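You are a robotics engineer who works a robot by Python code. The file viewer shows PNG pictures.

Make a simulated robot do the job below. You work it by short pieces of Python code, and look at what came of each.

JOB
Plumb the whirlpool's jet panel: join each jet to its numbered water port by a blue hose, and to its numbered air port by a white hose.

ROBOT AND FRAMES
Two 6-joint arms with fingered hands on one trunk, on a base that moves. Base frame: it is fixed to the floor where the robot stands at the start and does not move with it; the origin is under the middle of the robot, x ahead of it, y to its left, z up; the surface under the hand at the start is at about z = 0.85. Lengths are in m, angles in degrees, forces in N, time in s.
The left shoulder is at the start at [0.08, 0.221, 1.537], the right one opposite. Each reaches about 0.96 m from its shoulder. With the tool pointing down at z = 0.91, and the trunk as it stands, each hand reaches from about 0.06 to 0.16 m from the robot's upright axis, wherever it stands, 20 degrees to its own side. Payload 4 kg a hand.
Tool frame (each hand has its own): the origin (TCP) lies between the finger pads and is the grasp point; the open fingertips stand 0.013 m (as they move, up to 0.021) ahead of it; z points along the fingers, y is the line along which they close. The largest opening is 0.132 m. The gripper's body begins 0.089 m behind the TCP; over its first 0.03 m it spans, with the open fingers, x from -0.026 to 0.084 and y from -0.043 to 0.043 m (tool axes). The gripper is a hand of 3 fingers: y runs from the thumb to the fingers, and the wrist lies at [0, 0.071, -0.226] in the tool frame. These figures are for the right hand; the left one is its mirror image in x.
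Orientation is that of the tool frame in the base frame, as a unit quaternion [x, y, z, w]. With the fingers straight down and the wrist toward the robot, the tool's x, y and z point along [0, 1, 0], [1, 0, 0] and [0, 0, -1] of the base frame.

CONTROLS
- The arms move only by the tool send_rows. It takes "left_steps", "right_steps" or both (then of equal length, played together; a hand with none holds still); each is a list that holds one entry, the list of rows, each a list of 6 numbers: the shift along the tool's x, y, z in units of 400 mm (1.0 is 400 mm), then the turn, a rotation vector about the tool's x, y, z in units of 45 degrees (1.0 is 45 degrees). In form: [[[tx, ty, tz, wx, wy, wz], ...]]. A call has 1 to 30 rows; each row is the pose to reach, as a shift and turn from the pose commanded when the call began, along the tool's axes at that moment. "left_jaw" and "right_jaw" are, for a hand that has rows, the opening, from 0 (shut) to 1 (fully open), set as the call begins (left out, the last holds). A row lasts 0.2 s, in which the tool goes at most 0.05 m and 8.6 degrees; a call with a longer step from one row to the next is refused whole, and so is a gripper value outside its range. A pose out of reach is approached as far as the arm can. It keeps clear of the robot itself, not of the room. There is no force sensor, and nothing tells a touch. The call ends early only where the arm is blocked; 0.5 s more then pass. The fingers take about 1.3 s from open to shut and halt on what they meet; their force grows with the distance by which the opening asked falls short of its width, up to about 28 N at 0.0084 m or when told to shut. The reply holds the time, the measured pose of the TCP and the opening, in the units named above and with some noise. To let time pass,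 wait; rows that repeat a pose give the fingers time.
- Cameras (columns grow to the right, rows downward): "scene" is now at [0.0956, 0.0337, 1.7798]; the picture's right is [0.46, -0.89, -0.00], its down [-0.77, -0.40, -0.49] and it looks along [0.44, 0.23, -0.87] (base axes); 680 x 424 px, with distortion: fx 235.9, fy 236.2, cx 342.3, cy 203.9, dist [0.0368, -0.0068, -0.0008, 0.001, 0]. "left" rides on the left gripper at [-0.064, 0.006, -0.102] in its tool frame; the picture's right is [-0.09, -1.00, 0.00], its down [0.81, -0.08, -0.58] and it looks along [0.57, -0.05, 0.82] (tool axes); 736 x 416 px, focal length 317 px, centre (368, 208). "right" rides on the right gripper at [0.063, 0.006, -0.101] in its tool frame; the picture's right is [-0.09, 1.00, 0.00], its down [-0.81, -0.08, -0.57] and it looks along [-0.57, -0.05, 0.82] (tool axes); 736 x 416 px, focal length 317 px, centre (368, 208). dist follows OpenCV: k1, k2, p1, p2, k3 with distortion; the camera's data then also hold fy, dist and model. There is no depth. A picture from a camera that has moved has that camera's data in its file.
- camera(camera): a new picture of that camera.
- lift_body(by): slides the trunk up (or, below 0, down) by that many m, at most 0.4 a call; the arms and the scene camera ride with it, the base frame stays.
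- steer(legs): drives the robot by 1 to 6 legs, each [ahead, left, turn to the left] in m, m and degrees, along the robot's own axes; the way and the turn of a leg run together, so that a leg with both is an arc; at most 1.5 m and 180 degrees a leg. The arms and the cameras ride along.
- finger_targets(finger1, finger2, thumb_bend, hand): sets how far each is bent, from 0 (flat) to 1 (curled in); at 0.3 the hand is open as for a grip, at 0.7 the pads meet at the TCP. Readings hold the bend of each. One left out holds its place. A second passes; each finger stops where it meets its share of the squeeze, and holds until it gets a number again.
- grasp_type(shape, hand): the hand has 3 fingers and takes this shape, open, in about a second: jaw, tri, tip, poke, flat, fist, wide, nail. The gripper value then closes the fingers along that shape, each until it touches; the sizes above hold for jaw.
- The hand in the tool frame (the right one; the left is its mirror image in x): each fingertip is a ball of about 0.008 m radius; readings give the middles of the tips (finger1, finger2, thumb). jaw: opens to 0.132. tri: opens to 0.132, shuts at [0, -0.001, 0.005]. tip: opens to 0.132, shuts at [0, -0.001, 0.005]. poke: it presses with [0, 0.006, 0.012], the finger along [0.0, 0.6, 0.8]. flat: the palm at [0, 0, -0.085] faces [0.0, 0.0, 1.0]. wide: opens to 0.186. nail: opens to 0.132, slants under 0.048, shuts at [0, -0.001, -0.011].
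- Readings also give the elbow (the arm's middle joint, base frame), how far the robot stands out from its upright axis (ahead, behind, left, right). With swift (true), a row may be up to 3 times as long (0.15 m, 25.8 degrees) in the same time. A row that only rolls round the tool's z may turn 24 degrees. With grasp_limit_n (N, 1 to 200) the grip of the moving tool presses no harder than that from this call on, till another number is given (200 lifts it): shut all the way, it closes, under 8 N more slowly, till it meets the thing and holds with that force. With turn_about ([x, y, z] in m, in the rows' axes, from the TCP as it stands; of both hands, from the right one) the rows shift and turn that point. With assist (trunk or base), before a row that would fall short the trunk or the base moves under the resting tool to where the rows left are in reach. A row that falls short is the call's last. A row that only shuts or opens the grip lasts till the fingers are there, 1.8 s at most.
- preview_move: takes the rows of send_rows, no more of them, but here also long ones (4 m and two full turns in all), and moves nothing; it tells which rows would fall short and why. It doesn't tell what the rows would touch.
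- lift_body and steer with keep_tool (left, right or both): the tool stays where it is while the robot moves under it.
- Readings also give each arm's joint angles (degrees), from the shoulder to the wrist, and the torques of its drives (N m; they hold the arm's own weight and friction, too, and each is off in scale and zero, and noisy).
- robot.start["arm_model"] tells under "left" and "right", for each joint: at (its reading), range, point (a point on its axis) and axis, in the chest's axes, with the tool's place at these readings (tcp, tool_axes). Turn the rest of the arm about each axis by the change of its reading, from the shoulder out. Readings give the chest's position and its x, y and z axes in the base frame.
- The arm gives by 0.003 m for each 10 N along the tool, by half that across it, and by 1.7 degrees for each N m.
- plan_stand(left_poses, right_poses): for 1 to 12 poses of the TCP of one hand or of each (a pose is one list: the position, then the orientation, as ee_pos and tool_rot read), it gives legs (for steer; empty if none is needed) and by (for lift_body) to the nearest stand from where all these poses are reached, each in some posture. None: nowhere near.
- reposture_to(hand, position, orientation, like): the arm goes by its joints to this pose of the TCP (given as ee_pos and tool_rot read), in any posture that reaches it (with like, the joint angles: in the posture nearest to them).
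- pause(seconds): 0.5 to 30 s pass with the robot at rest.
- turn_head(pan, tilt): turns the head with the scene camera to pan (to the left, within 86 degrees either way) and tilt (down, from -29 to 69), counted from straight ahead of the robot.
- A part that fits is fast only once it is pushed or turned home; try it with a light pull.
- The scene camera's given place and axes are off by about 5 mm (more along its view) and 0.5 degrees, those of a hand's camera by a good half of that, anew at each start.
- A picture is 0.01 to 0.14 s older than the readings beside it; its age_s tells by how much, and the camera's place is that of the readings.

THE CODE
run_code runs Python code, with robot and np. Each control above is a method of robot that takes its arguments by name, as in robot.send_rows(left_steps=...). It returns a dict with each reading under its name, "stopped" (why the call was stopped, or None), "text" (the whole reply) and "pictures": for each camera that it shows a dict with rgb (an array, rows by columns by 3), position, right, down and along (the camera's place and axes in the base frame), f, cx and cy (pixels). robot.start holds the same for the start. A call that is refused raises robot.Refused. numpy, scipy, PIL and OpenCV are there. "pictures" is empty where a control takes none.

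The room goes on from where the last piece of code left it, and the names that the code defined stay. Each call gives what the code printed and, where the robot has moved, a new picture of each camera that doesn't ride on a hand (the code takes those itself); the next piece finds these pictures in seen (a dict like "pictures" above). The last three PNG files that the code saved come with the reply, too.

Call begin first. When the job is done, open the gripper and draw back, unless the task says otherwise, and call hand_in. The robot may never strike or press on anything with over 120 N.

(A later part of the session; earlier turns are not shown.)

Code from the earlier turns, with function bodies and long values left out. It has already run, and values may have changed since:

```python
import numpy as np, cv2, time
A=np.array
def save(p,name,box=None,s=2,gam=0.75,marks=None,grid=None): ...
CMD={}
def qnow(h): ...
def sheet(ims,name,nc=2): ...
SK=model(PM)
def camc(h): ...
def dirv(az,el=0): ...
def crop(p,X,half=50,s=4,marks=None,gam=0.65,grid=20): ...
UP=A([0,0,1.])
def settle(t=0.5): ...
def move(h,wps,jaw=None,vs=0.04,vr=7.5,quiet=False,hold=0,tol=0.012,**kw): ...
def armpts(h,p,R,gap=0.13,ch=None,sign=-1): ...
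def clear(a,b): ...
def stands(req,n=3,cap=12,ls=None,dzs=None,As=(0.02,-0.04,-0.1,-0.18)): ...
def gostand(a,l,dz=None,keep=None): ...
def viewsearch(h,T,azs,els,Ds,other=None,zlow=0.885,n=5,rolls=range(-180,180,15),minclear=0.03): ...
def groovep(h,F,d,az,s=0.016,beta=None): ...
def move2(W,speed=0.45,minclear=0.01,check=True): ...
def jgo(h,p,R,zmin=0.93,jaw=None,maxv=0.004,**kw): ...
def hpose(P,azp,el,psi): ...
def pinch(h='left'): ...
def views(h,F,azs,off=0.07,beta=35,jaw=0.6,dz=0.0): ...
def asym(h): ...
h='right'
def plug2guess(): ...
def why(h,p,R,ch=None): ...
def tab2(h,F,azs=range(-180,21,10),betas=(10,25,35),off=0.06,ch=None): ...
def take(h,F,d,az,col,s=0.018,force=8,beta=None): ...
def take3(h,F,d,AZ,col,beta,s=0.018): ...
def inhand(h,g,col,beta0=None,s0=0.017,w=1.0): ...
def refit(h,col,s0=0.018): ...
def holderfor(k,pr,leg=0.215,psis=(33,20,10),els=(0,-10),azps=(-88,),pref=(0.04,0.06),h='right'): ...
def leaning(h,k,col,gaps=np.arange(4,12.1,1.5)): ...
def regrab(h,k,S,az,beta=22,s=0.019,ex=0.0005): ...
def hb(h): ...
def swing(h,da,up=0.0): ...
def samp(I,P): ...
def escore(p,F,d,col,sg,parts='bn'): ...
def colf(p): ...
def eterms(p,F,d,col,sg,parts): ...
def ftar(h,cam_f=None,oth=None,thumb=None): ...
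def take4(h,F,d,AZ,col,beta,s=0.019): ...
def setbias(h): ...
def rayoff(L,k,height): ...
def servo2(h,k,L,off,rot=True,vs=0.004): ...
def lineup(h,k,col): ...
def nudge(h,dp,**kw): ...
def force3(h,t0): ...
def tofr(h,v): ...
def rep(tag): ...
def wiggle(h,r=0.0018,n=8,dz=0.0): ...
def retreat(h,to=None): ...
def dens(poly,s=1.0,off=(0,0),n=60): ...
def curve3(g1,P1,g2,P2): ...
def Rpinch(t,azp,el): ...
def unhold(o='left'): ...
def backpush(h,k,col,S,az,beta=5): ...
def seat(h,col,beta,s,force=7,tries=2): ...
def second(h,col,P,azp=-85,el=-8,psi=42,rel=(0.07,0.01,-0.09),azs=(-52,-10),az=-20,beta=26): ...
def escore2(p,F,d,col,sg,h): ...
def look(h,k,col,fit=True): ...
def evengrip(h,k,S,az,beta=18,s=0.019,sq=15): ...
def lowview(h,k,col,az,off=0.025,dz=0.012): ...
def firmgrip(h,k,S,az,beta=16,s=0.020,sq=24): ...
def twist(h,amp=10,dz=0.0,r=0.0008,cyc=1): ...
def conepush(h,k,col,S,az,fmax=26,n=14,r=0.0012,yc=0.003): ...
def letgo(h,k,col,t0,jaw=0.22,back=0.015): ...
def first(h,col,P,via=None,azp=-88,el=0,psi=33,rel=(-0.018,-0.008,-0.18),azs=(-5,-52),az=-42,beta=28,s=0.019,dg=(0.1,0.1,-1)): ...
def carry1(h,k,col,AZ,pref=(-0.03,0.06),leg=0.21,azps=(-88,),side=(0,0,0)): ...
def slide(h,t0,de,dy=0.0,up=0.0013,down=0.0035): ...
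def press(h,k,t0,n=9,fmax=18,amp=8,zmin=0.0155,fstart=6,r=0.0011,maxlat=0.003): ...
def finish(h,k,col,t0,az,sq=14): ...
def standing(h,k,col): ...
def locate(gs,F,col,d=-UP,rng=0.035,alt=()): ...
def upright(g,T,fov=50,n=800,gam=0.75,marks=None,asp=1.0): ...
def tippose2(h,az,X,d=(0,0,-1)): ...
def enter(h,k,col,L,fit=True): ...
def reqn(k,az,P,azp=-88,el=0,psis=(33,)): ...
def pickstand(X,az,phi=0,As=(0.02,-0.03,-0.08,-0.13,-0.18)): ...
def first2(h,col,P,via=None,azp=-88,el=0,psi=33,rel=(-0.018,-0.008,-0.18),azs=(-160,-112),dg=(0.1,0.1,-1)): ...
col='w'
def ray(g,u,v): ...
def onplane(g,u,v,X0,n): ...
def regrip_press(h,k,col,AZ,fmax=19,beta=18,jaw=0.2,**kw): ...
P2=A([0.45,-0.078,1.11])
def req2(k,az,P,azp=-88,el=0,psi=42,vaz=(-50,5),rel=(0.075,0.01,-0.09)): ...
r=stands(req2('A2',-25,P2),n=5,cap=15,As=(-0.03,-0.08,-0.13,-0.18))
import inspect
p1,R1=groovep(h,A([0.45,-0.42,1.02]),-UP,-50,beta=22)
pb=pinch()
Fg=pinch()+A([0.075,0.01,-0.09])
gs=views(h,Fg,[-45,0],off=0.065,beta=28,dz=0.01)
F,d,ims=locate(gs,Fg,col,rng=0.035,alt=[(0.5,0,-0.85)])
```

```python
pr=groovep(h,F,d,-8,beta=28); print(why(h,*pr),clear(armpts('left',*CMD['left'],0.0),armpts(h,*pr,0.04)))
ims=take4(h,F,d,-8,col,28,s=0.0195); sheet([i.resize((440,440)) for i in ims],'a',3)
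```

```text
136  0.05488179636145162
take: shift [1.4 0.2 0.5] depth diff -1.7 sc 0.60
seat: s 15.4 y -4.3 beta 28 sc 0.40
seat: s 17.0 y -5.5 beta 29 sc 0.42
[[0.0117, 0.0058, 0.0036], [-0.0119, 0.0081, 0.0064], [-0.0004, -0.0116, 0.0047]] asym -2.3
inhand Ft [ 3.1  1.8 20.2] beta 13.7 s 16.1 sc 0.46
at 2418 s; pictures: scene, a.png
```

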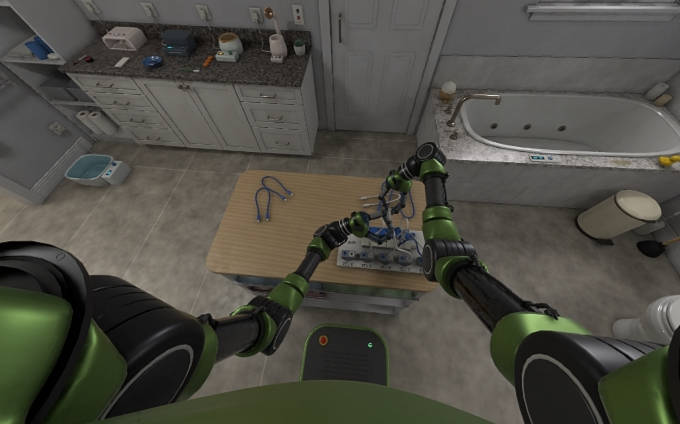

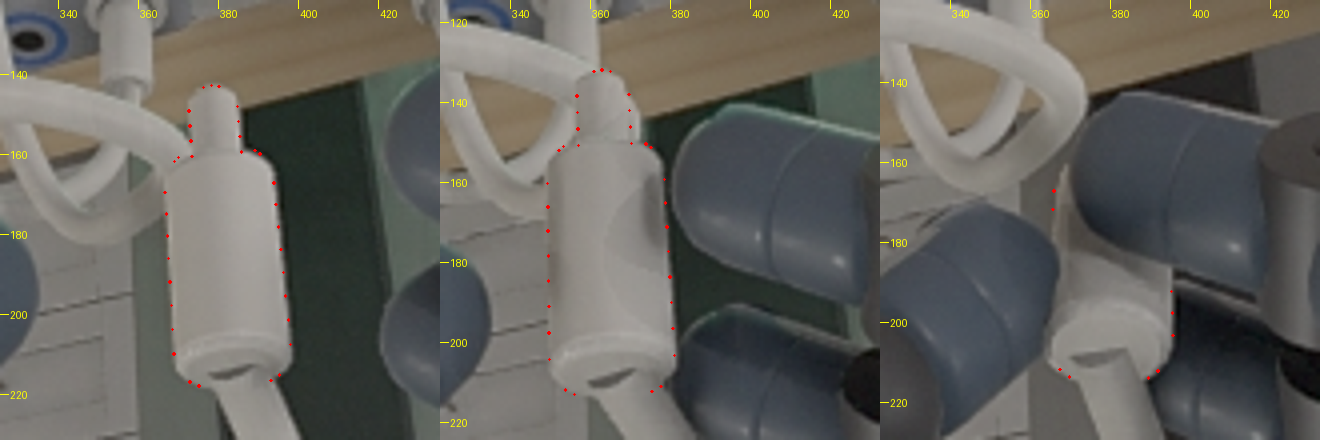

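```python
move(h,CMD[h],jaw=0.35,hold=3,quiet=True,grasp_limit_n=200)
nudge(h,dirv(-8)*0.045+UP*0.015,vs=0.008,quiet=True)
move2({'left':hpose(P2+A([0.012,0,0]),-88,0,28)},speed=0.3); settle(2.0); Fg=pinch()+A([0.083,0.01,-0.093])
gs=views(h,Fg,[-35,8],off=0.06,beta=28,dz=0.01)
F,d,ims=locate(gs,Fg,col,rng=0.025); print(F-pinch())
for a in(0,8,15): print(a,why(h,*groovep(h,F,d,a,beta=28)))
sheet(ims,'a',3); save(gs[-1],'r')
```

```text
view az -35 beta 28 margin 24
view az 8 beta 18 margin 8
locate [ 0.543  -0.0646  1.0334] [ 0.1324 -0.0521 -0.9898] [np.float64(0.21), np.float64(0.45)]
[ 0.081   0.0134 -0.0766]
0   116 
8    76 
15    46
at 2432 s; pictures: scene, a.png, r.png
```

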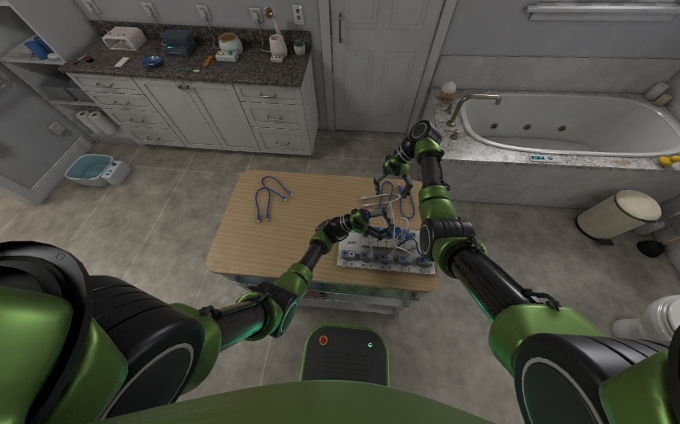

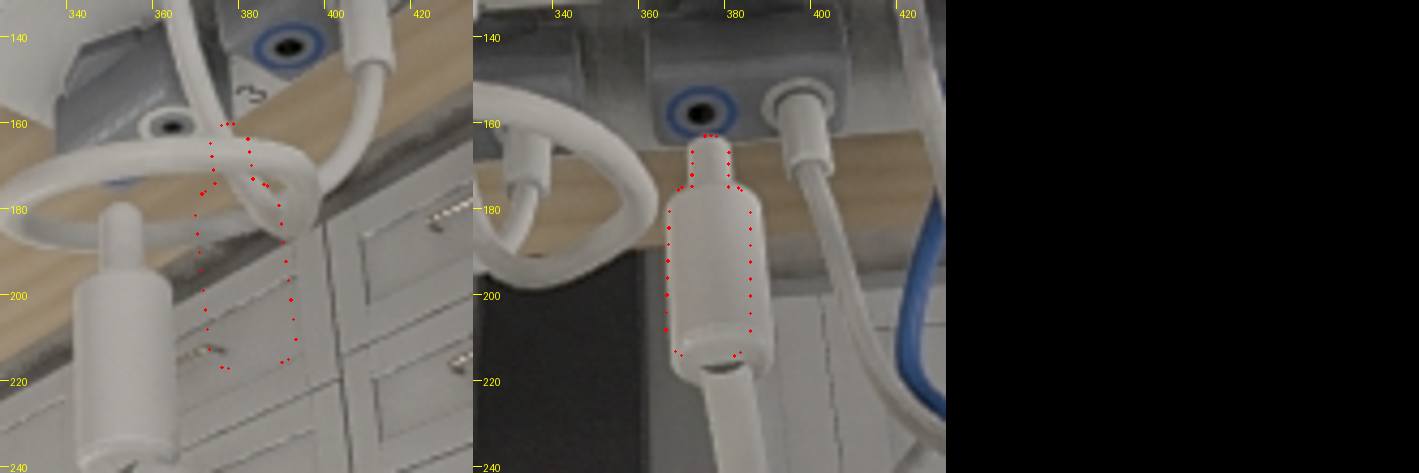

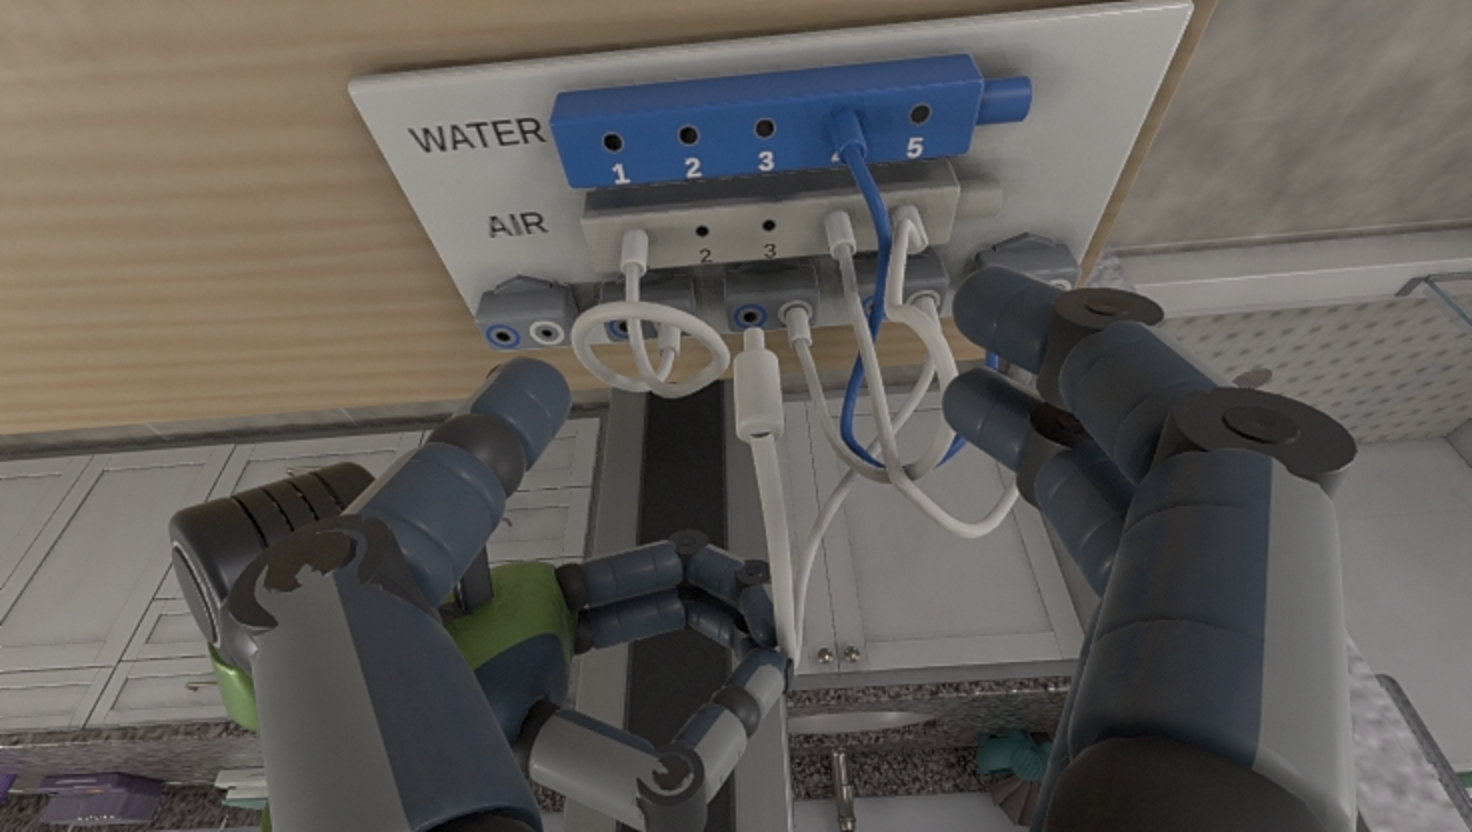

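```python
move2({'left':hpose(A([0.447,-0.088,1.098]),-95,0,48)},speed=0.3); settle(2.0); Fg=pinch()+A([0.094,0.0,-0.083]); print(np.linalg.norm(pinch()-SK['J2w']-UP*0.026))
gs=views(h,Fg,[8,-30,8],off=0.06,beta=28,dz=0.01)[1:]
F,d,ims=locate(gs,Fg,col,rng=0.03); print(F-pinch())
for a in(0,8,15): print(a,why(h,*groovep(h,F,d,a,beta=28)))
sheet(ims,'a',3); save(gs[-1],'r')
```

```text
0.19799788693686976
view az 8 beta 18 margin 6
view az -30 beta 28 margin 21
view az 8 beta 18 margin 6
locate [ 0.5388 -0.0857  1.0122] [ 0.0155  0.0029 -0.9999] [np.float64(0.48), np.float64(0.55)]
[ 0.0918  0.0023 -0.0858]
0   106 
8    76 
15    46
at 2444 s; pictures: scene, a.png, r.png
```

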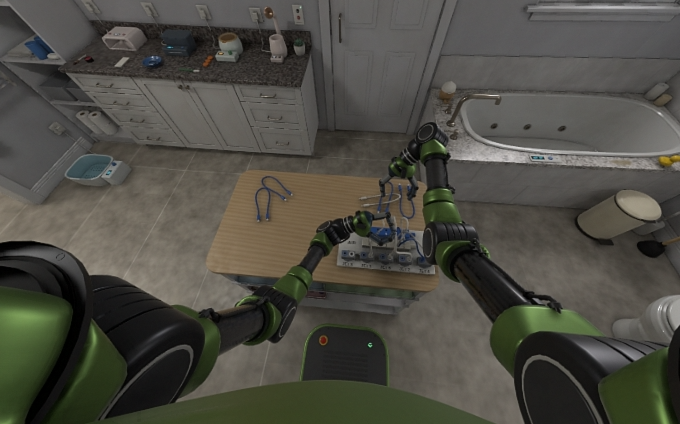

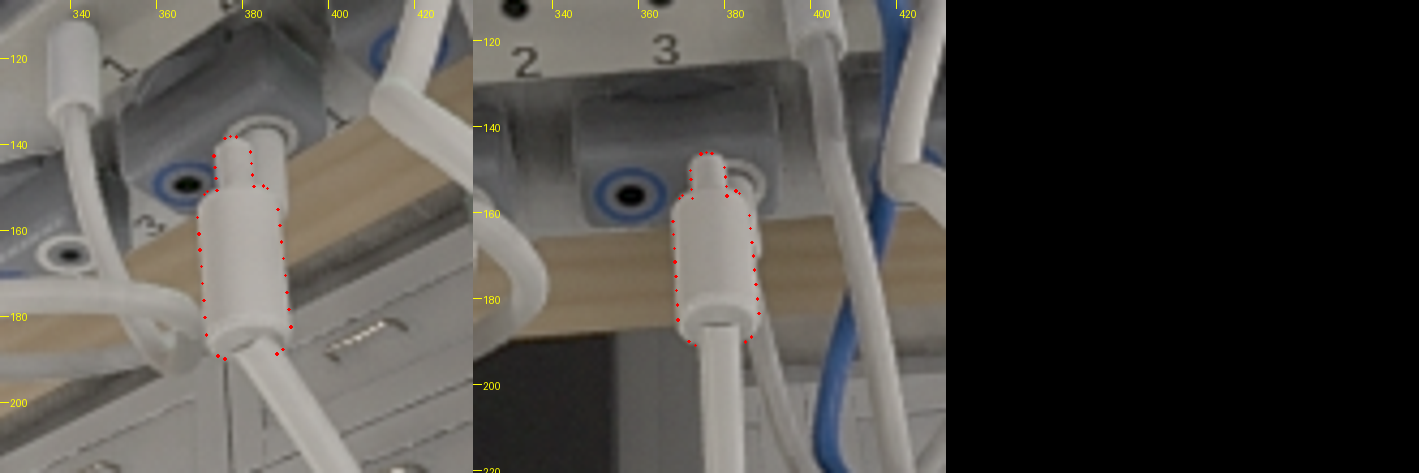

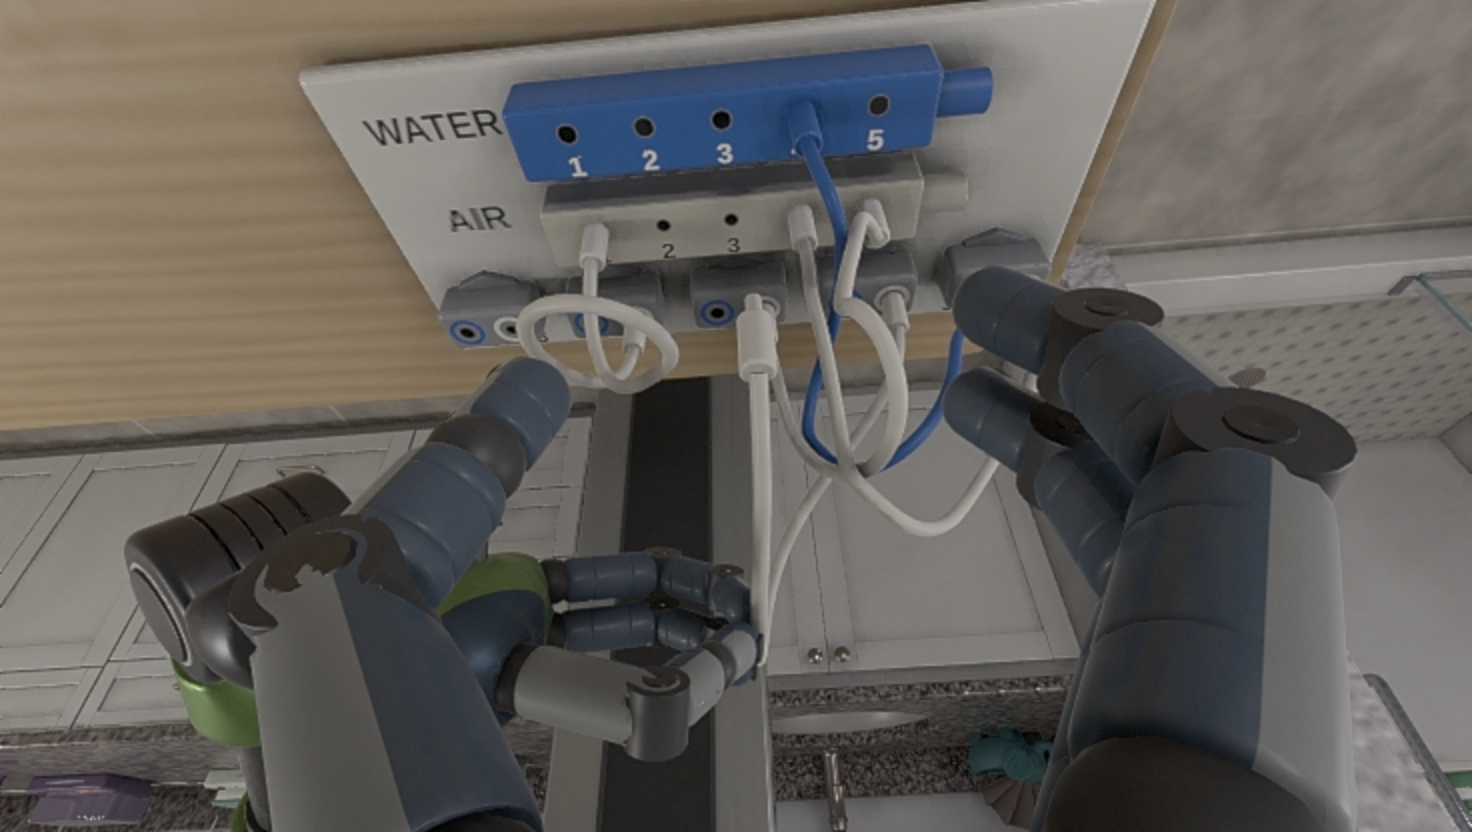

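```python
ims=take4(h,F,d,7,col,27,s=0.019); sheet([i.resize((440,440)) for i in ims],'a',3)
```

```text
take: shift [ 1.2 -1.6  1.1] depth diff -1.8 sc 0.39
seat: s 19.2 y -1.1 beta 26 sc 0.46
[[0.0119, 0.0085, 0.0058], [-0.0125, 0.006, 0.0058], [-0.0004, -0.0132, 0.0033]] asym 2.5
inhand Ft [ 6.5  0.7 22.3] beta 19.9 s 19.0 sc 0.40
at 2456 s; pictures: scene, a.png
```

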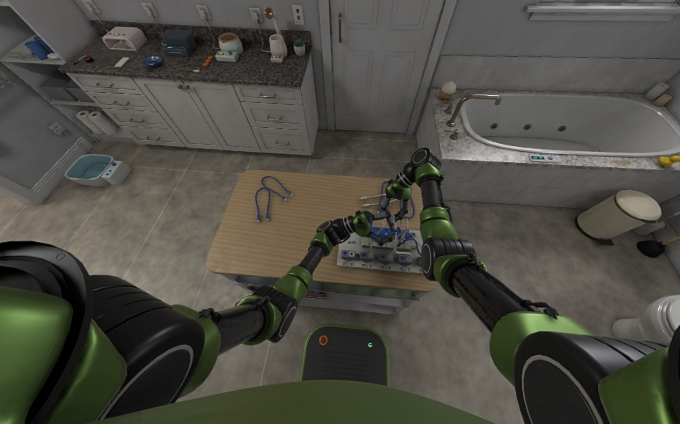

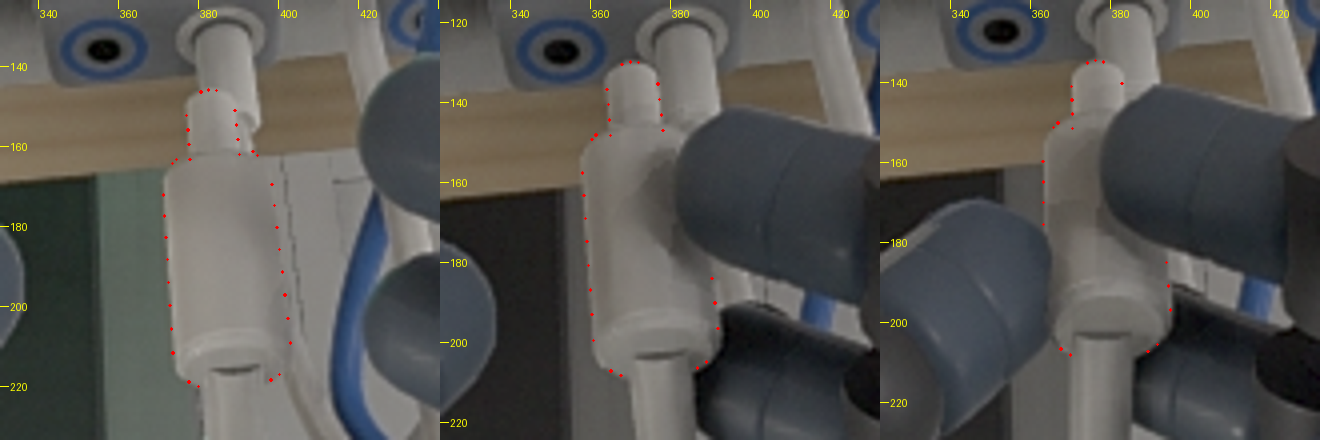

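```python
im=unhold(); i2=refit(h,col); print('asym',asym(h))
move2({'left':[(CMD['left'][0]+A([0,0.05,0.05]),CMD['left'][1]),(CMD['left'][0]+A([0,0.15,0.05]),CMD['left'][1])]},speed=0.7)
move('left',CMD['left'],jaw=0.8,hold=3,quiet=True,grasp_limit_n=200)
T=A([0.49,-0.07,0.96]); cand=viewsearch('left',T,[-80,-90,-70,-60],[25,32],[0.34,0.38],zlow=0.98,minclear=0.08)
c=cand[0]; jgo('left',c[7],c[8],zmin=0.98); settle(); gl=camc('left')
sheet([im.resize((600,600)),i2.resize((600,600)),upright(gl,T,50,600)],'a',3)
```

```text
inhand Ft [ 6.2  0.6 22.5] beta 17.9 s 19.2 sc 0.37
asym 0.0025000000000000005
[(-90, 25, 0.38, -135, 20, np.float64(0.153)), (-80, 25, 0.38, -90, 17, np.float64(0.171)), (-90, 25, 0.34, -135, 19, np.float64(0.116)), (-80, 25, 0.38, -75, 16, np.float64(0.177)), (-90, 25, 0.38, -120, 22, np.float64(0.152))]
at 2470 s; pictures: scene, a.png
```

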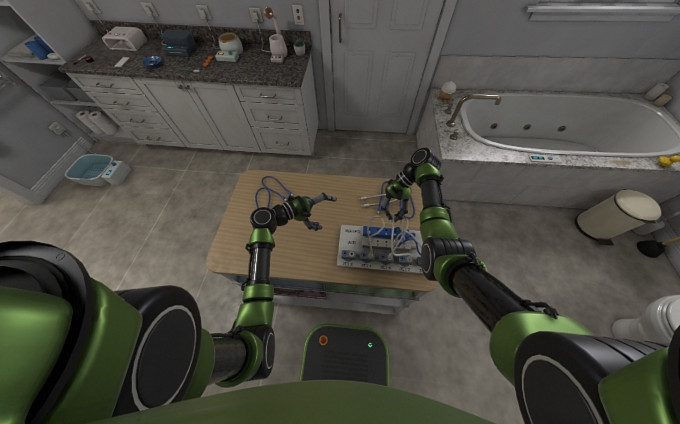

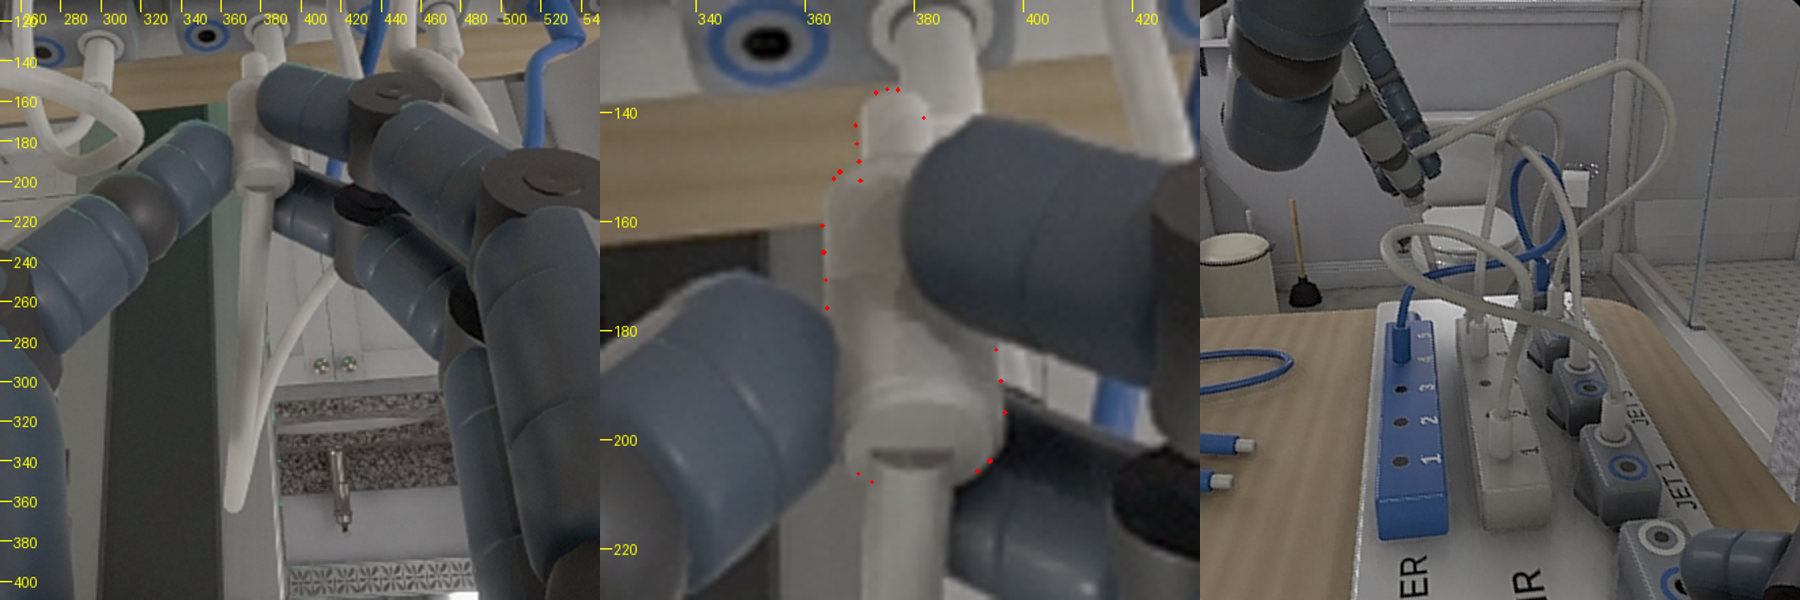

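```python
k='A2'; AZ=-22; U=[]
move2({h:[tippose2(h,-5,(0.525,-0.072,0.96)),tippose2(h,-15,(0.508,-0.062,0.925))]},speed=0.25); settle(0.5); U.append(upright(camc('left'),T,50,600))
move2({h:[tippose2(h,AZ,SK[k]+UP*0.018)]},speed=0.25); settle(0.5); U.append(upright(camc('left'),T,50,600))
setbias(h); L=look(h,k,col); U.append(L['im'].resize((600,600))); print(asym(h))
sheet(U,'a',3); save(camc(h),'r')
```

```text
A2 n=5 tip [-0.9 -0.6 21.1] tilt [-1.6 -2. ] beta 17.3 Ft [ 5.9  1.  22.4] sc 0.43
0.0025000000000000005
at 2477 s; pictures: scene, a.png, r.png
```

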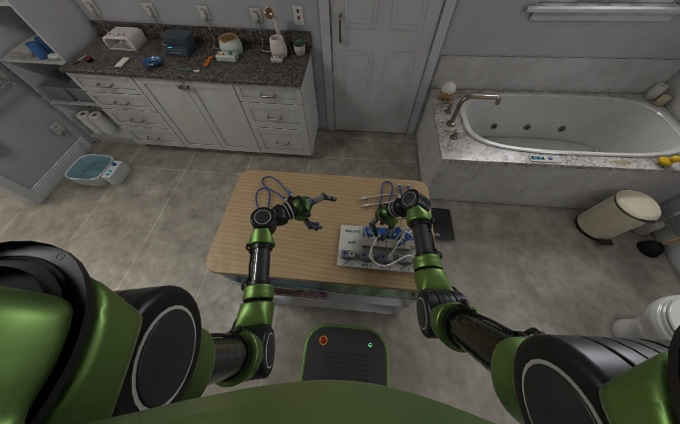

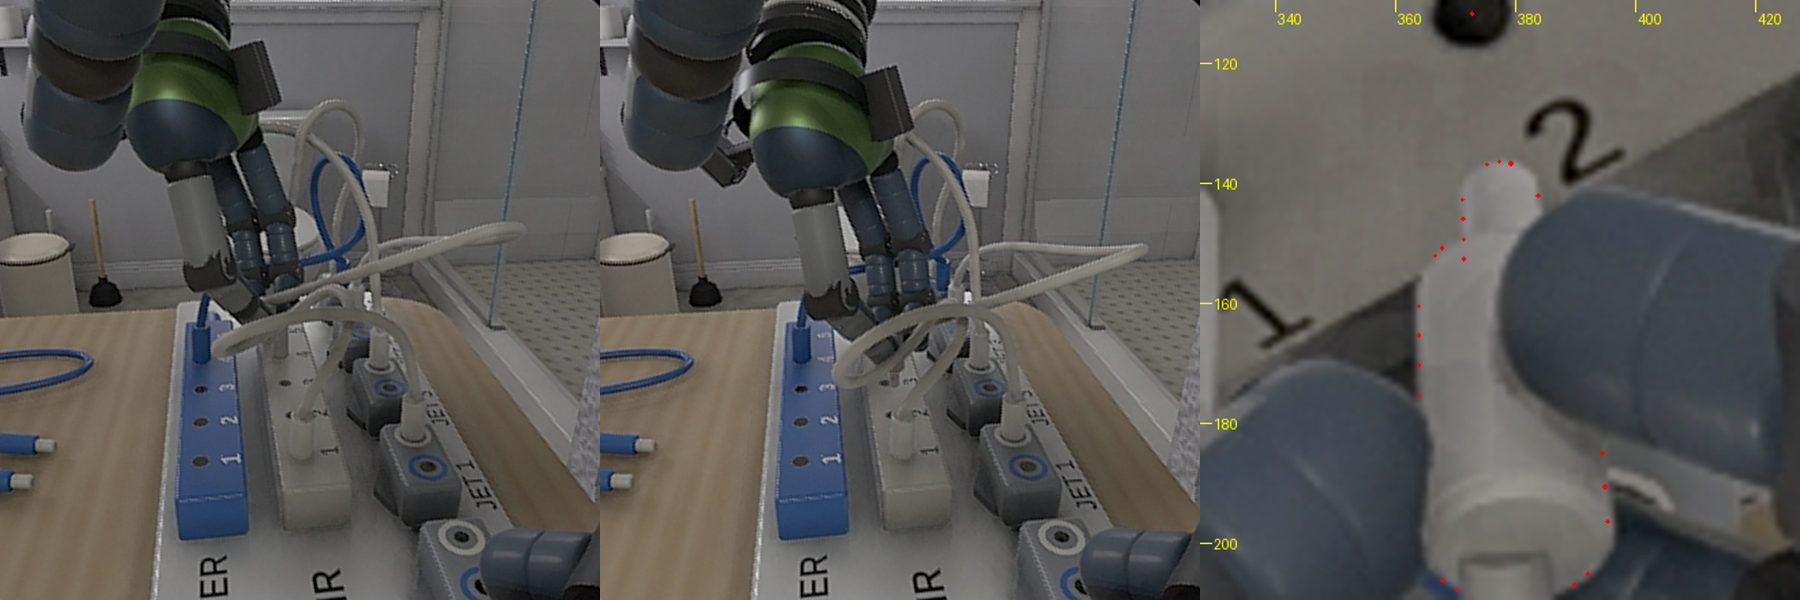

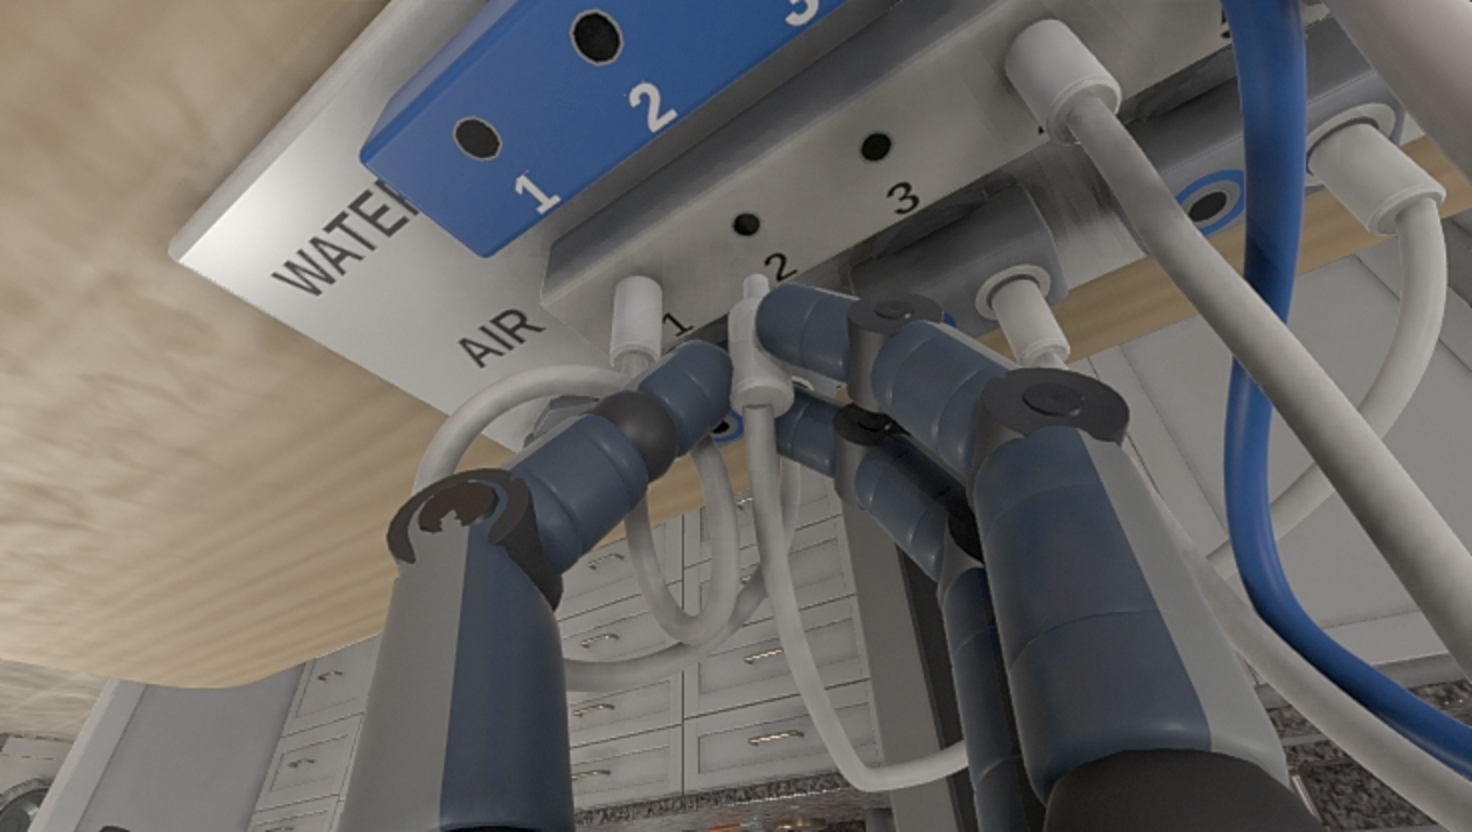

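```python
L,ims=lineup(h,k,col); t0,i2=enter(h,k,col,L,fit=False); sheet([i.resize((400,400)) for i in ims[1:]+i2],'a',3)
```

```text
A2 n=5 tip [-0.9 -0.6 21.1] tilt [-1.6 -2. ] beta 17.2 Ft [ 5.9  1.  22.4] sc 0.43
A2 n=5 tip [2.2 0.4 8.1] tilt [3.1 2.4] beta 18.9 Ft [ 6.4  0.6 22. ] sc 0.36
asym 3.8
A2 n=4* tip [ 2.7 -0.5  3. ] tilt [3.  2.4] beta 18.9 Ft [ 6.4  0.6 22. ] sc 0.00
A2 n=4* tip [ 0.7 -1.1  1.3] tilt [3.1 2.4] beta 18.9 Ft [ 6.4  0.6 22. ] sc 0.00
forces [-0.5  3.   2.9  5.2]
at 2485 s; pictures: scene, a.png
```

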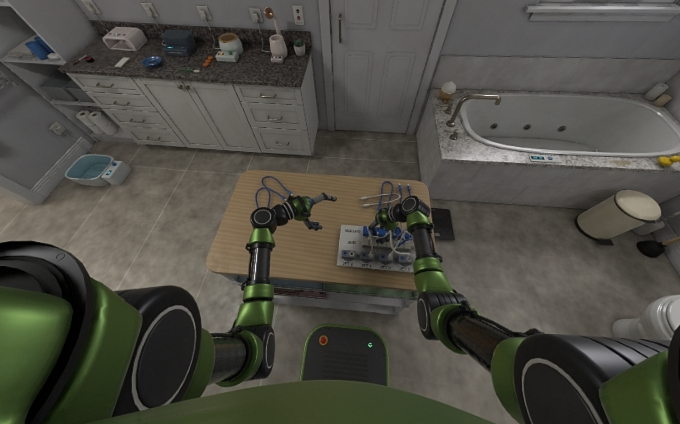

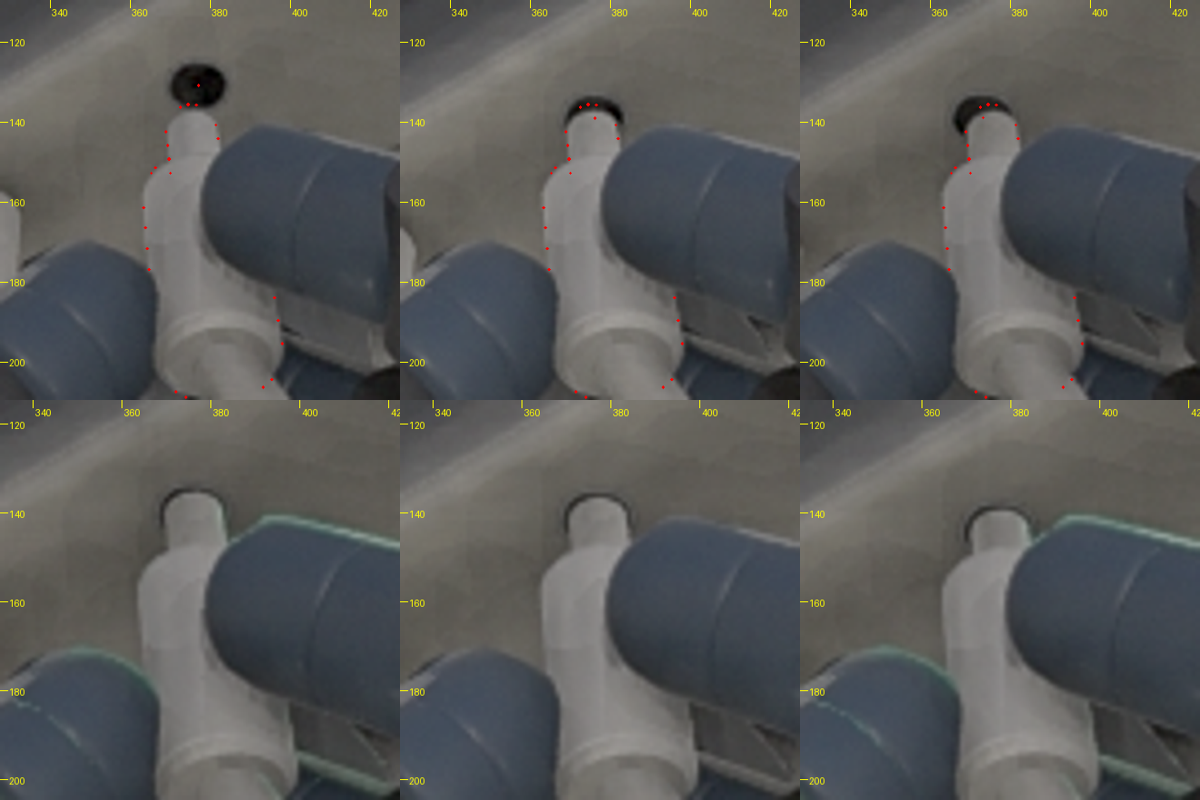

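```python
ims=press(h,k,t0,n=3,fmax=7,fstart=2); sheet([i.resize((440,440)) for i in ims]+[upright(camc('left'),T,50,440)],'a',4); save(camc(h),'r')
```

```text
5(2,0)z25 7(2,-0)z24 [[0.0121, 0.009, 0.0052], [-0.0121, 0.0036, 0.0053], [0.0001, -0.0117, 0.0031]]
at 2491 s; pictures: scene, a.png, r.png
```

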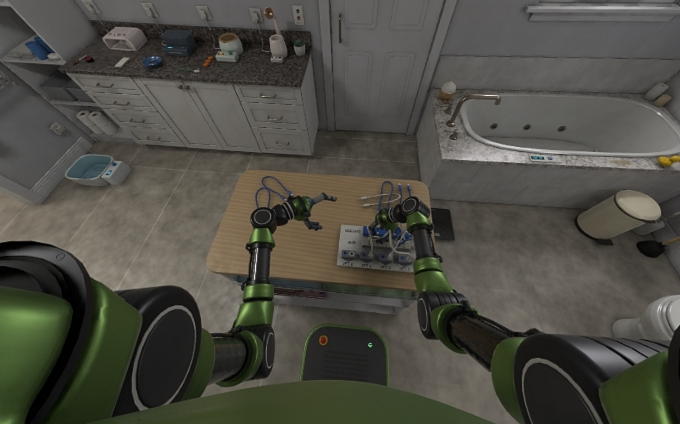

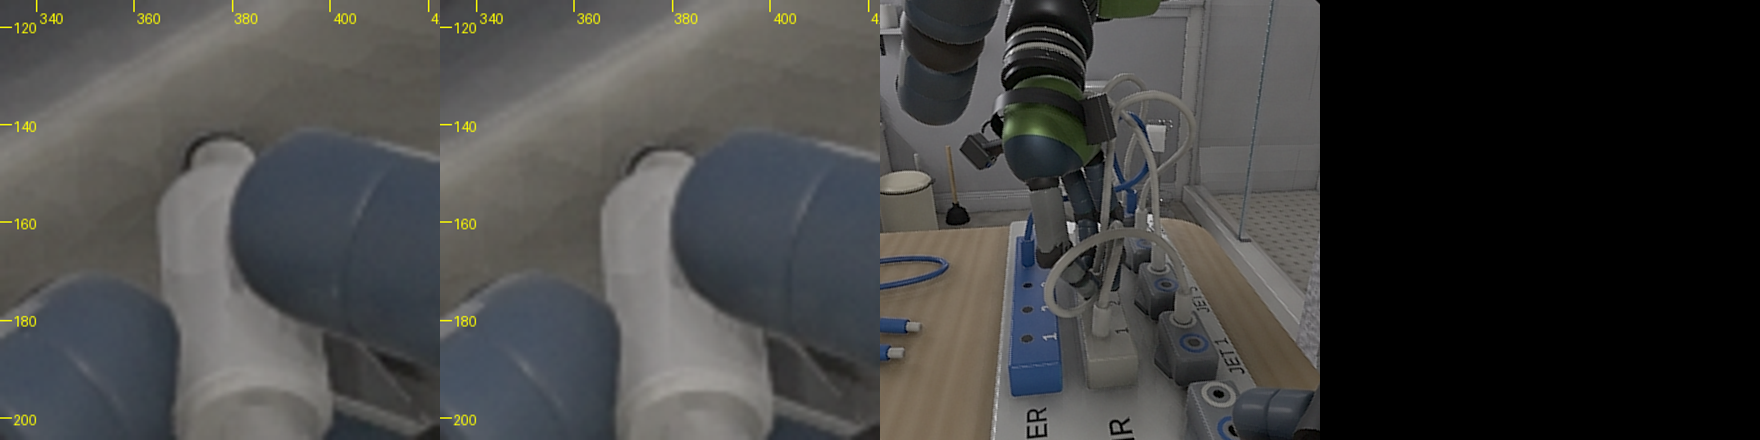

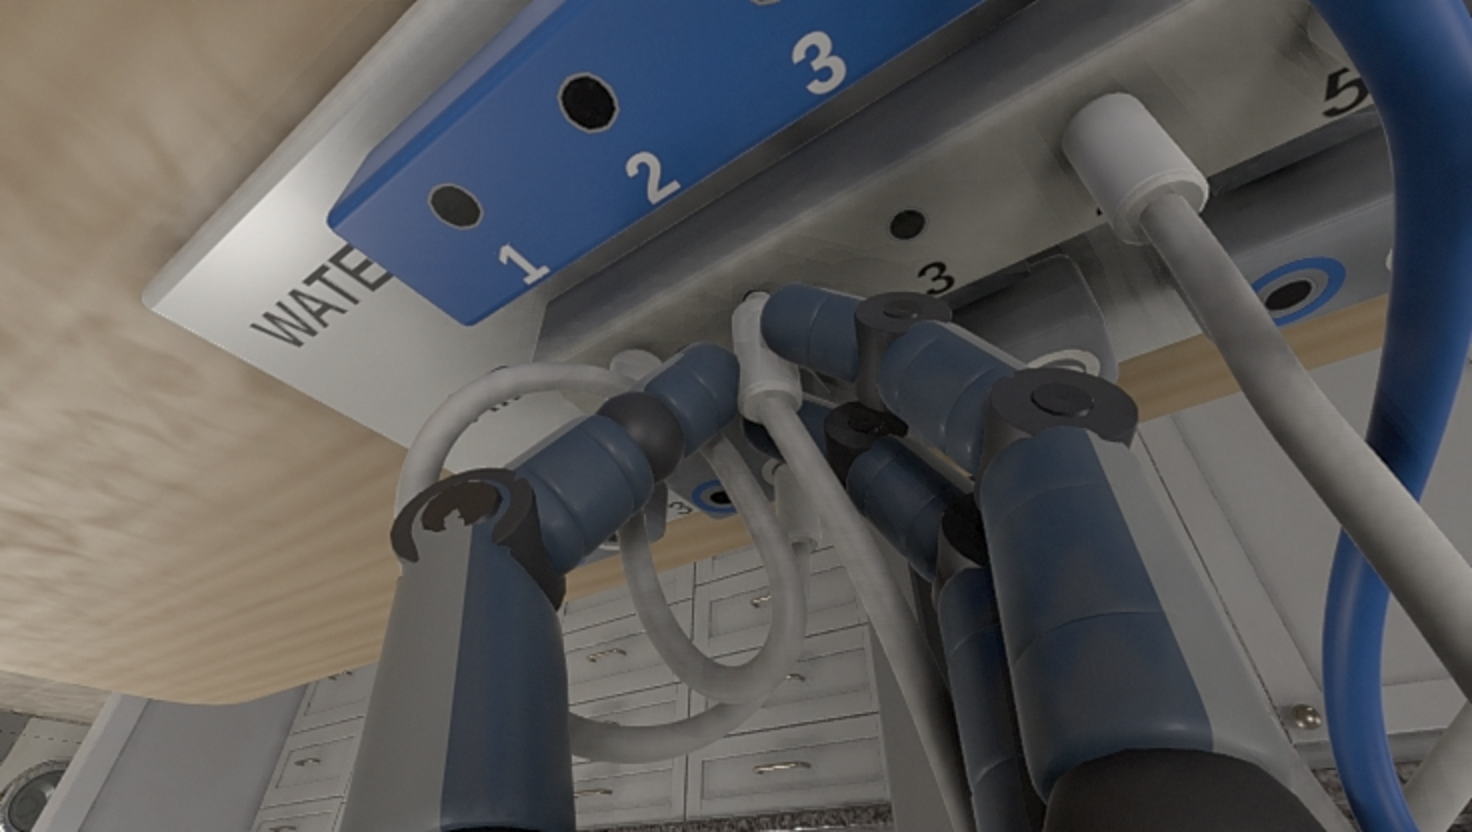

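```python
move(h,CMD[h],jaw=0,hold=3,grasp_limit_n=14,quiet=True); settle()
ims=press(h,k,t0,n=6,fmax=18,amp=6); S,i2=letgo(h,k,col,t0,jaw=0.2); sheet([i.resize((330,330)) for i in ims[-5:]+i2+[crop(S['gp'],SK[k]+UP*0.008,30,7.3)]],'a',4)
```

```text
9(3,-2)z22 14(4,-1)z22 14(2,-2)z21 16(-1,-0)z17 17(-3,-1)z17 22(0,-1)z16 [[0.0119, 0.0112, 0.0054], [-0.0124, -0.0008, 0.0022], [0.0002, -0.0093, 0.0006]]
standing A2 n=6 gap 2.1 mm tilt [-0.4  1.4] off [-0.1 -0.2] sc 0.54
at 2517 s; pictures: scene, a.png
```

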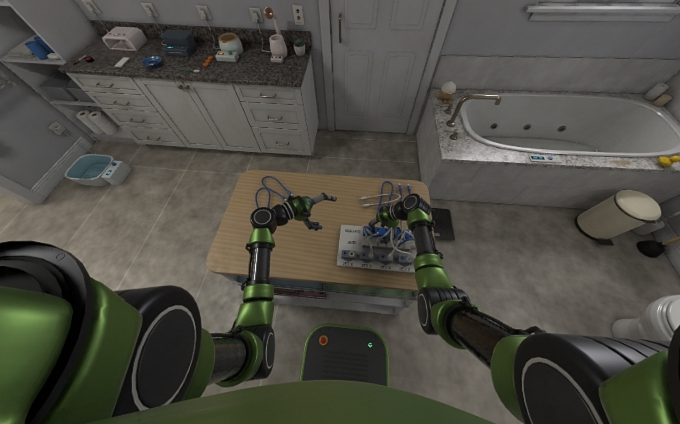

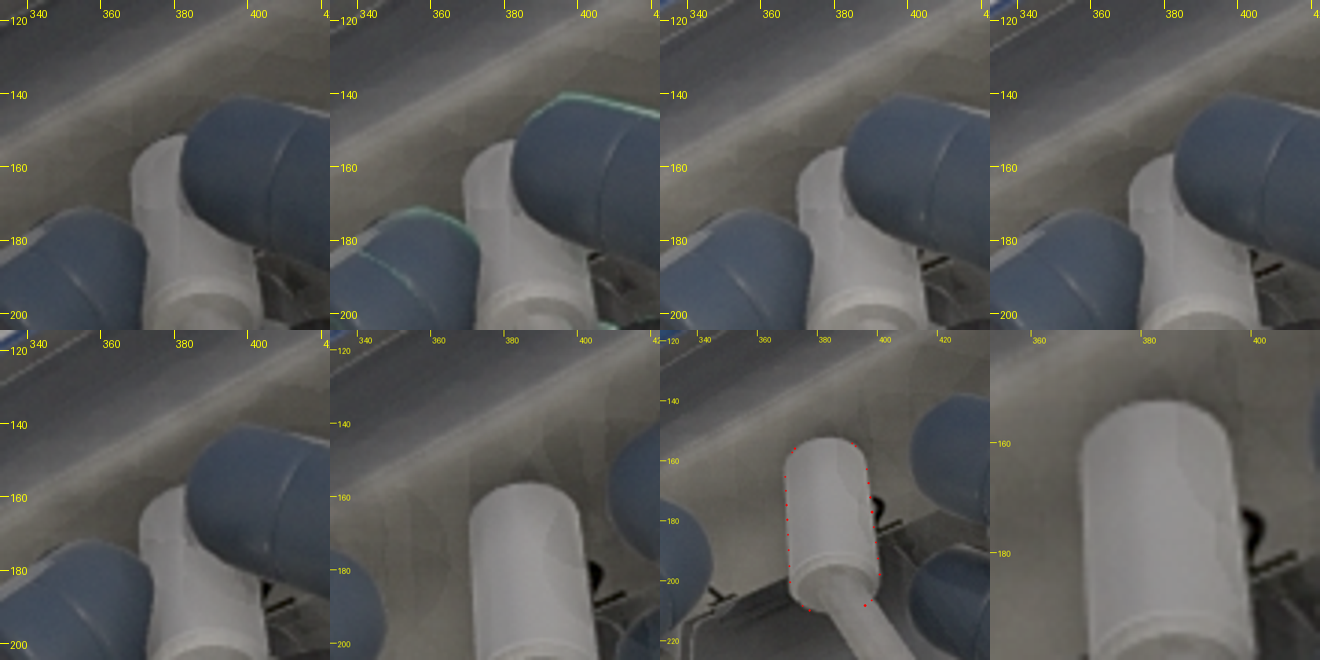

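```python
t0=evengrip(h,k,S,AZ); ims=press(h,k,t0,fmax=12,n=6,amp=5); S,i2=letgo(h,k,col,t0,jaw=0.2); sheet([i.resize((330,330)) for i in ims[-5:]+i2+[crop(S['gp'],SK[k]+UP*0.008,30,7.3)]],'a',4)
```

```text
grip [[0.0123, 0.0085, 0.005], [-0.0118, 0.0101, 0.0045], [-0.0005, -0.0104, 0.004]] asym -1.6
2(-1,1)z23 5(-1,-0)z23 8(-1,2)z22 13(2,-1)z21 [[0.0117, 0.0074, 0.0038], [-0.0118, 0.0101, 0.0045], [0.0001, -0.0083, 0.0028]]
standing A2 n=7 gap 1.4 mm tilt [-0.4  2.6] off [-0.  -0.1] sc 0.54
at 2536 s; pictures: scene, a.png
```

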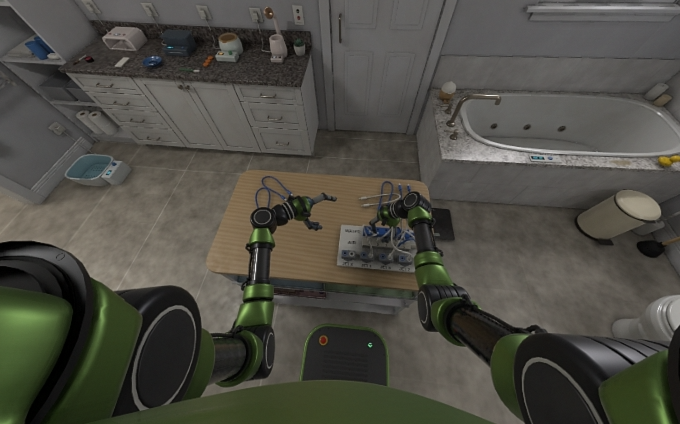

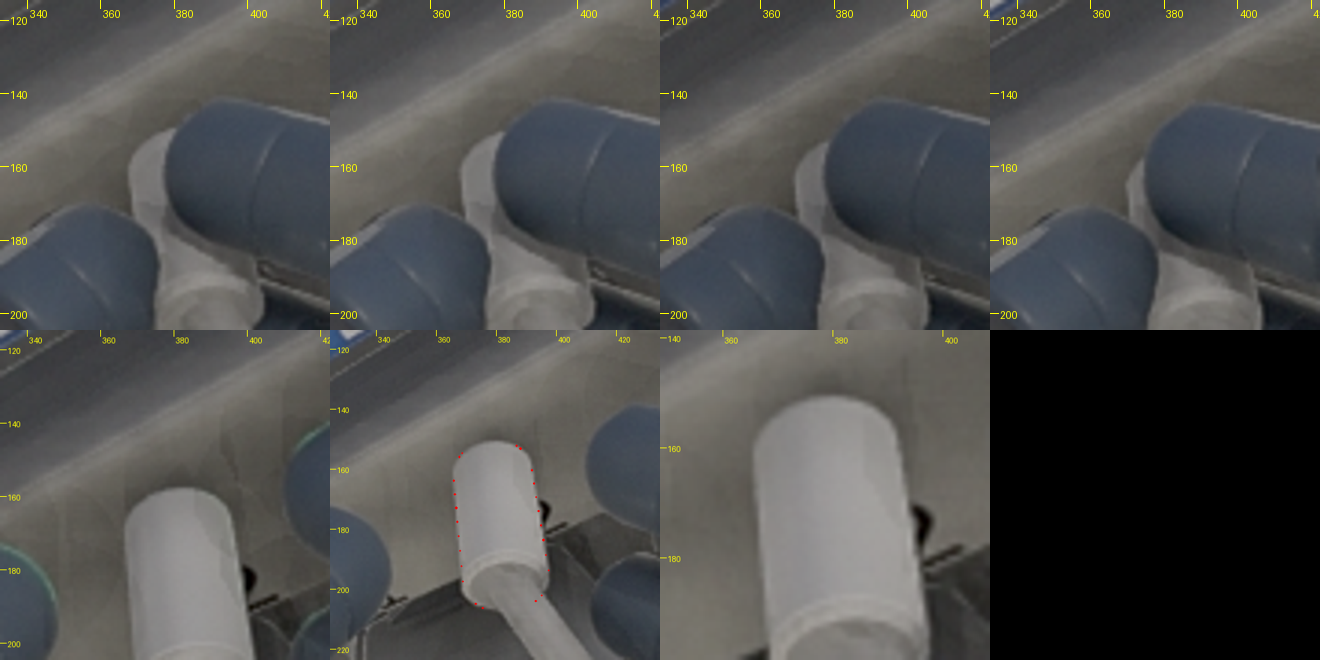

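```python
S=lowview(h,k,col,-12,off=0.04,dz=0.02); ims=[S['im'],S['im2']]
S1=standing(h,'A4','w'); S2=standing(h,'A1','w'); ims+=[S1['im'],S2['im']]
sheet([i.resize((400,400)) for i in ims],'a',4); save(S['gp'],'r')
```

```text
beta 30
standing A2 n=3 gap 1.9 mm tilt [-1.2  2.4] off [-0.1 -0.1] sc 0.48
standing A4 n=3 gap 0.6 mm tilt [-4.4  0.4] off [-0.3  0.2] sc 0.47
standing A1 n=3 gap 9.4 mm tilt [ 0.8 -1.2] off [0.2 0.2] sc 0.12
at 2538 s; pictures: scene, a.png, r.png
```

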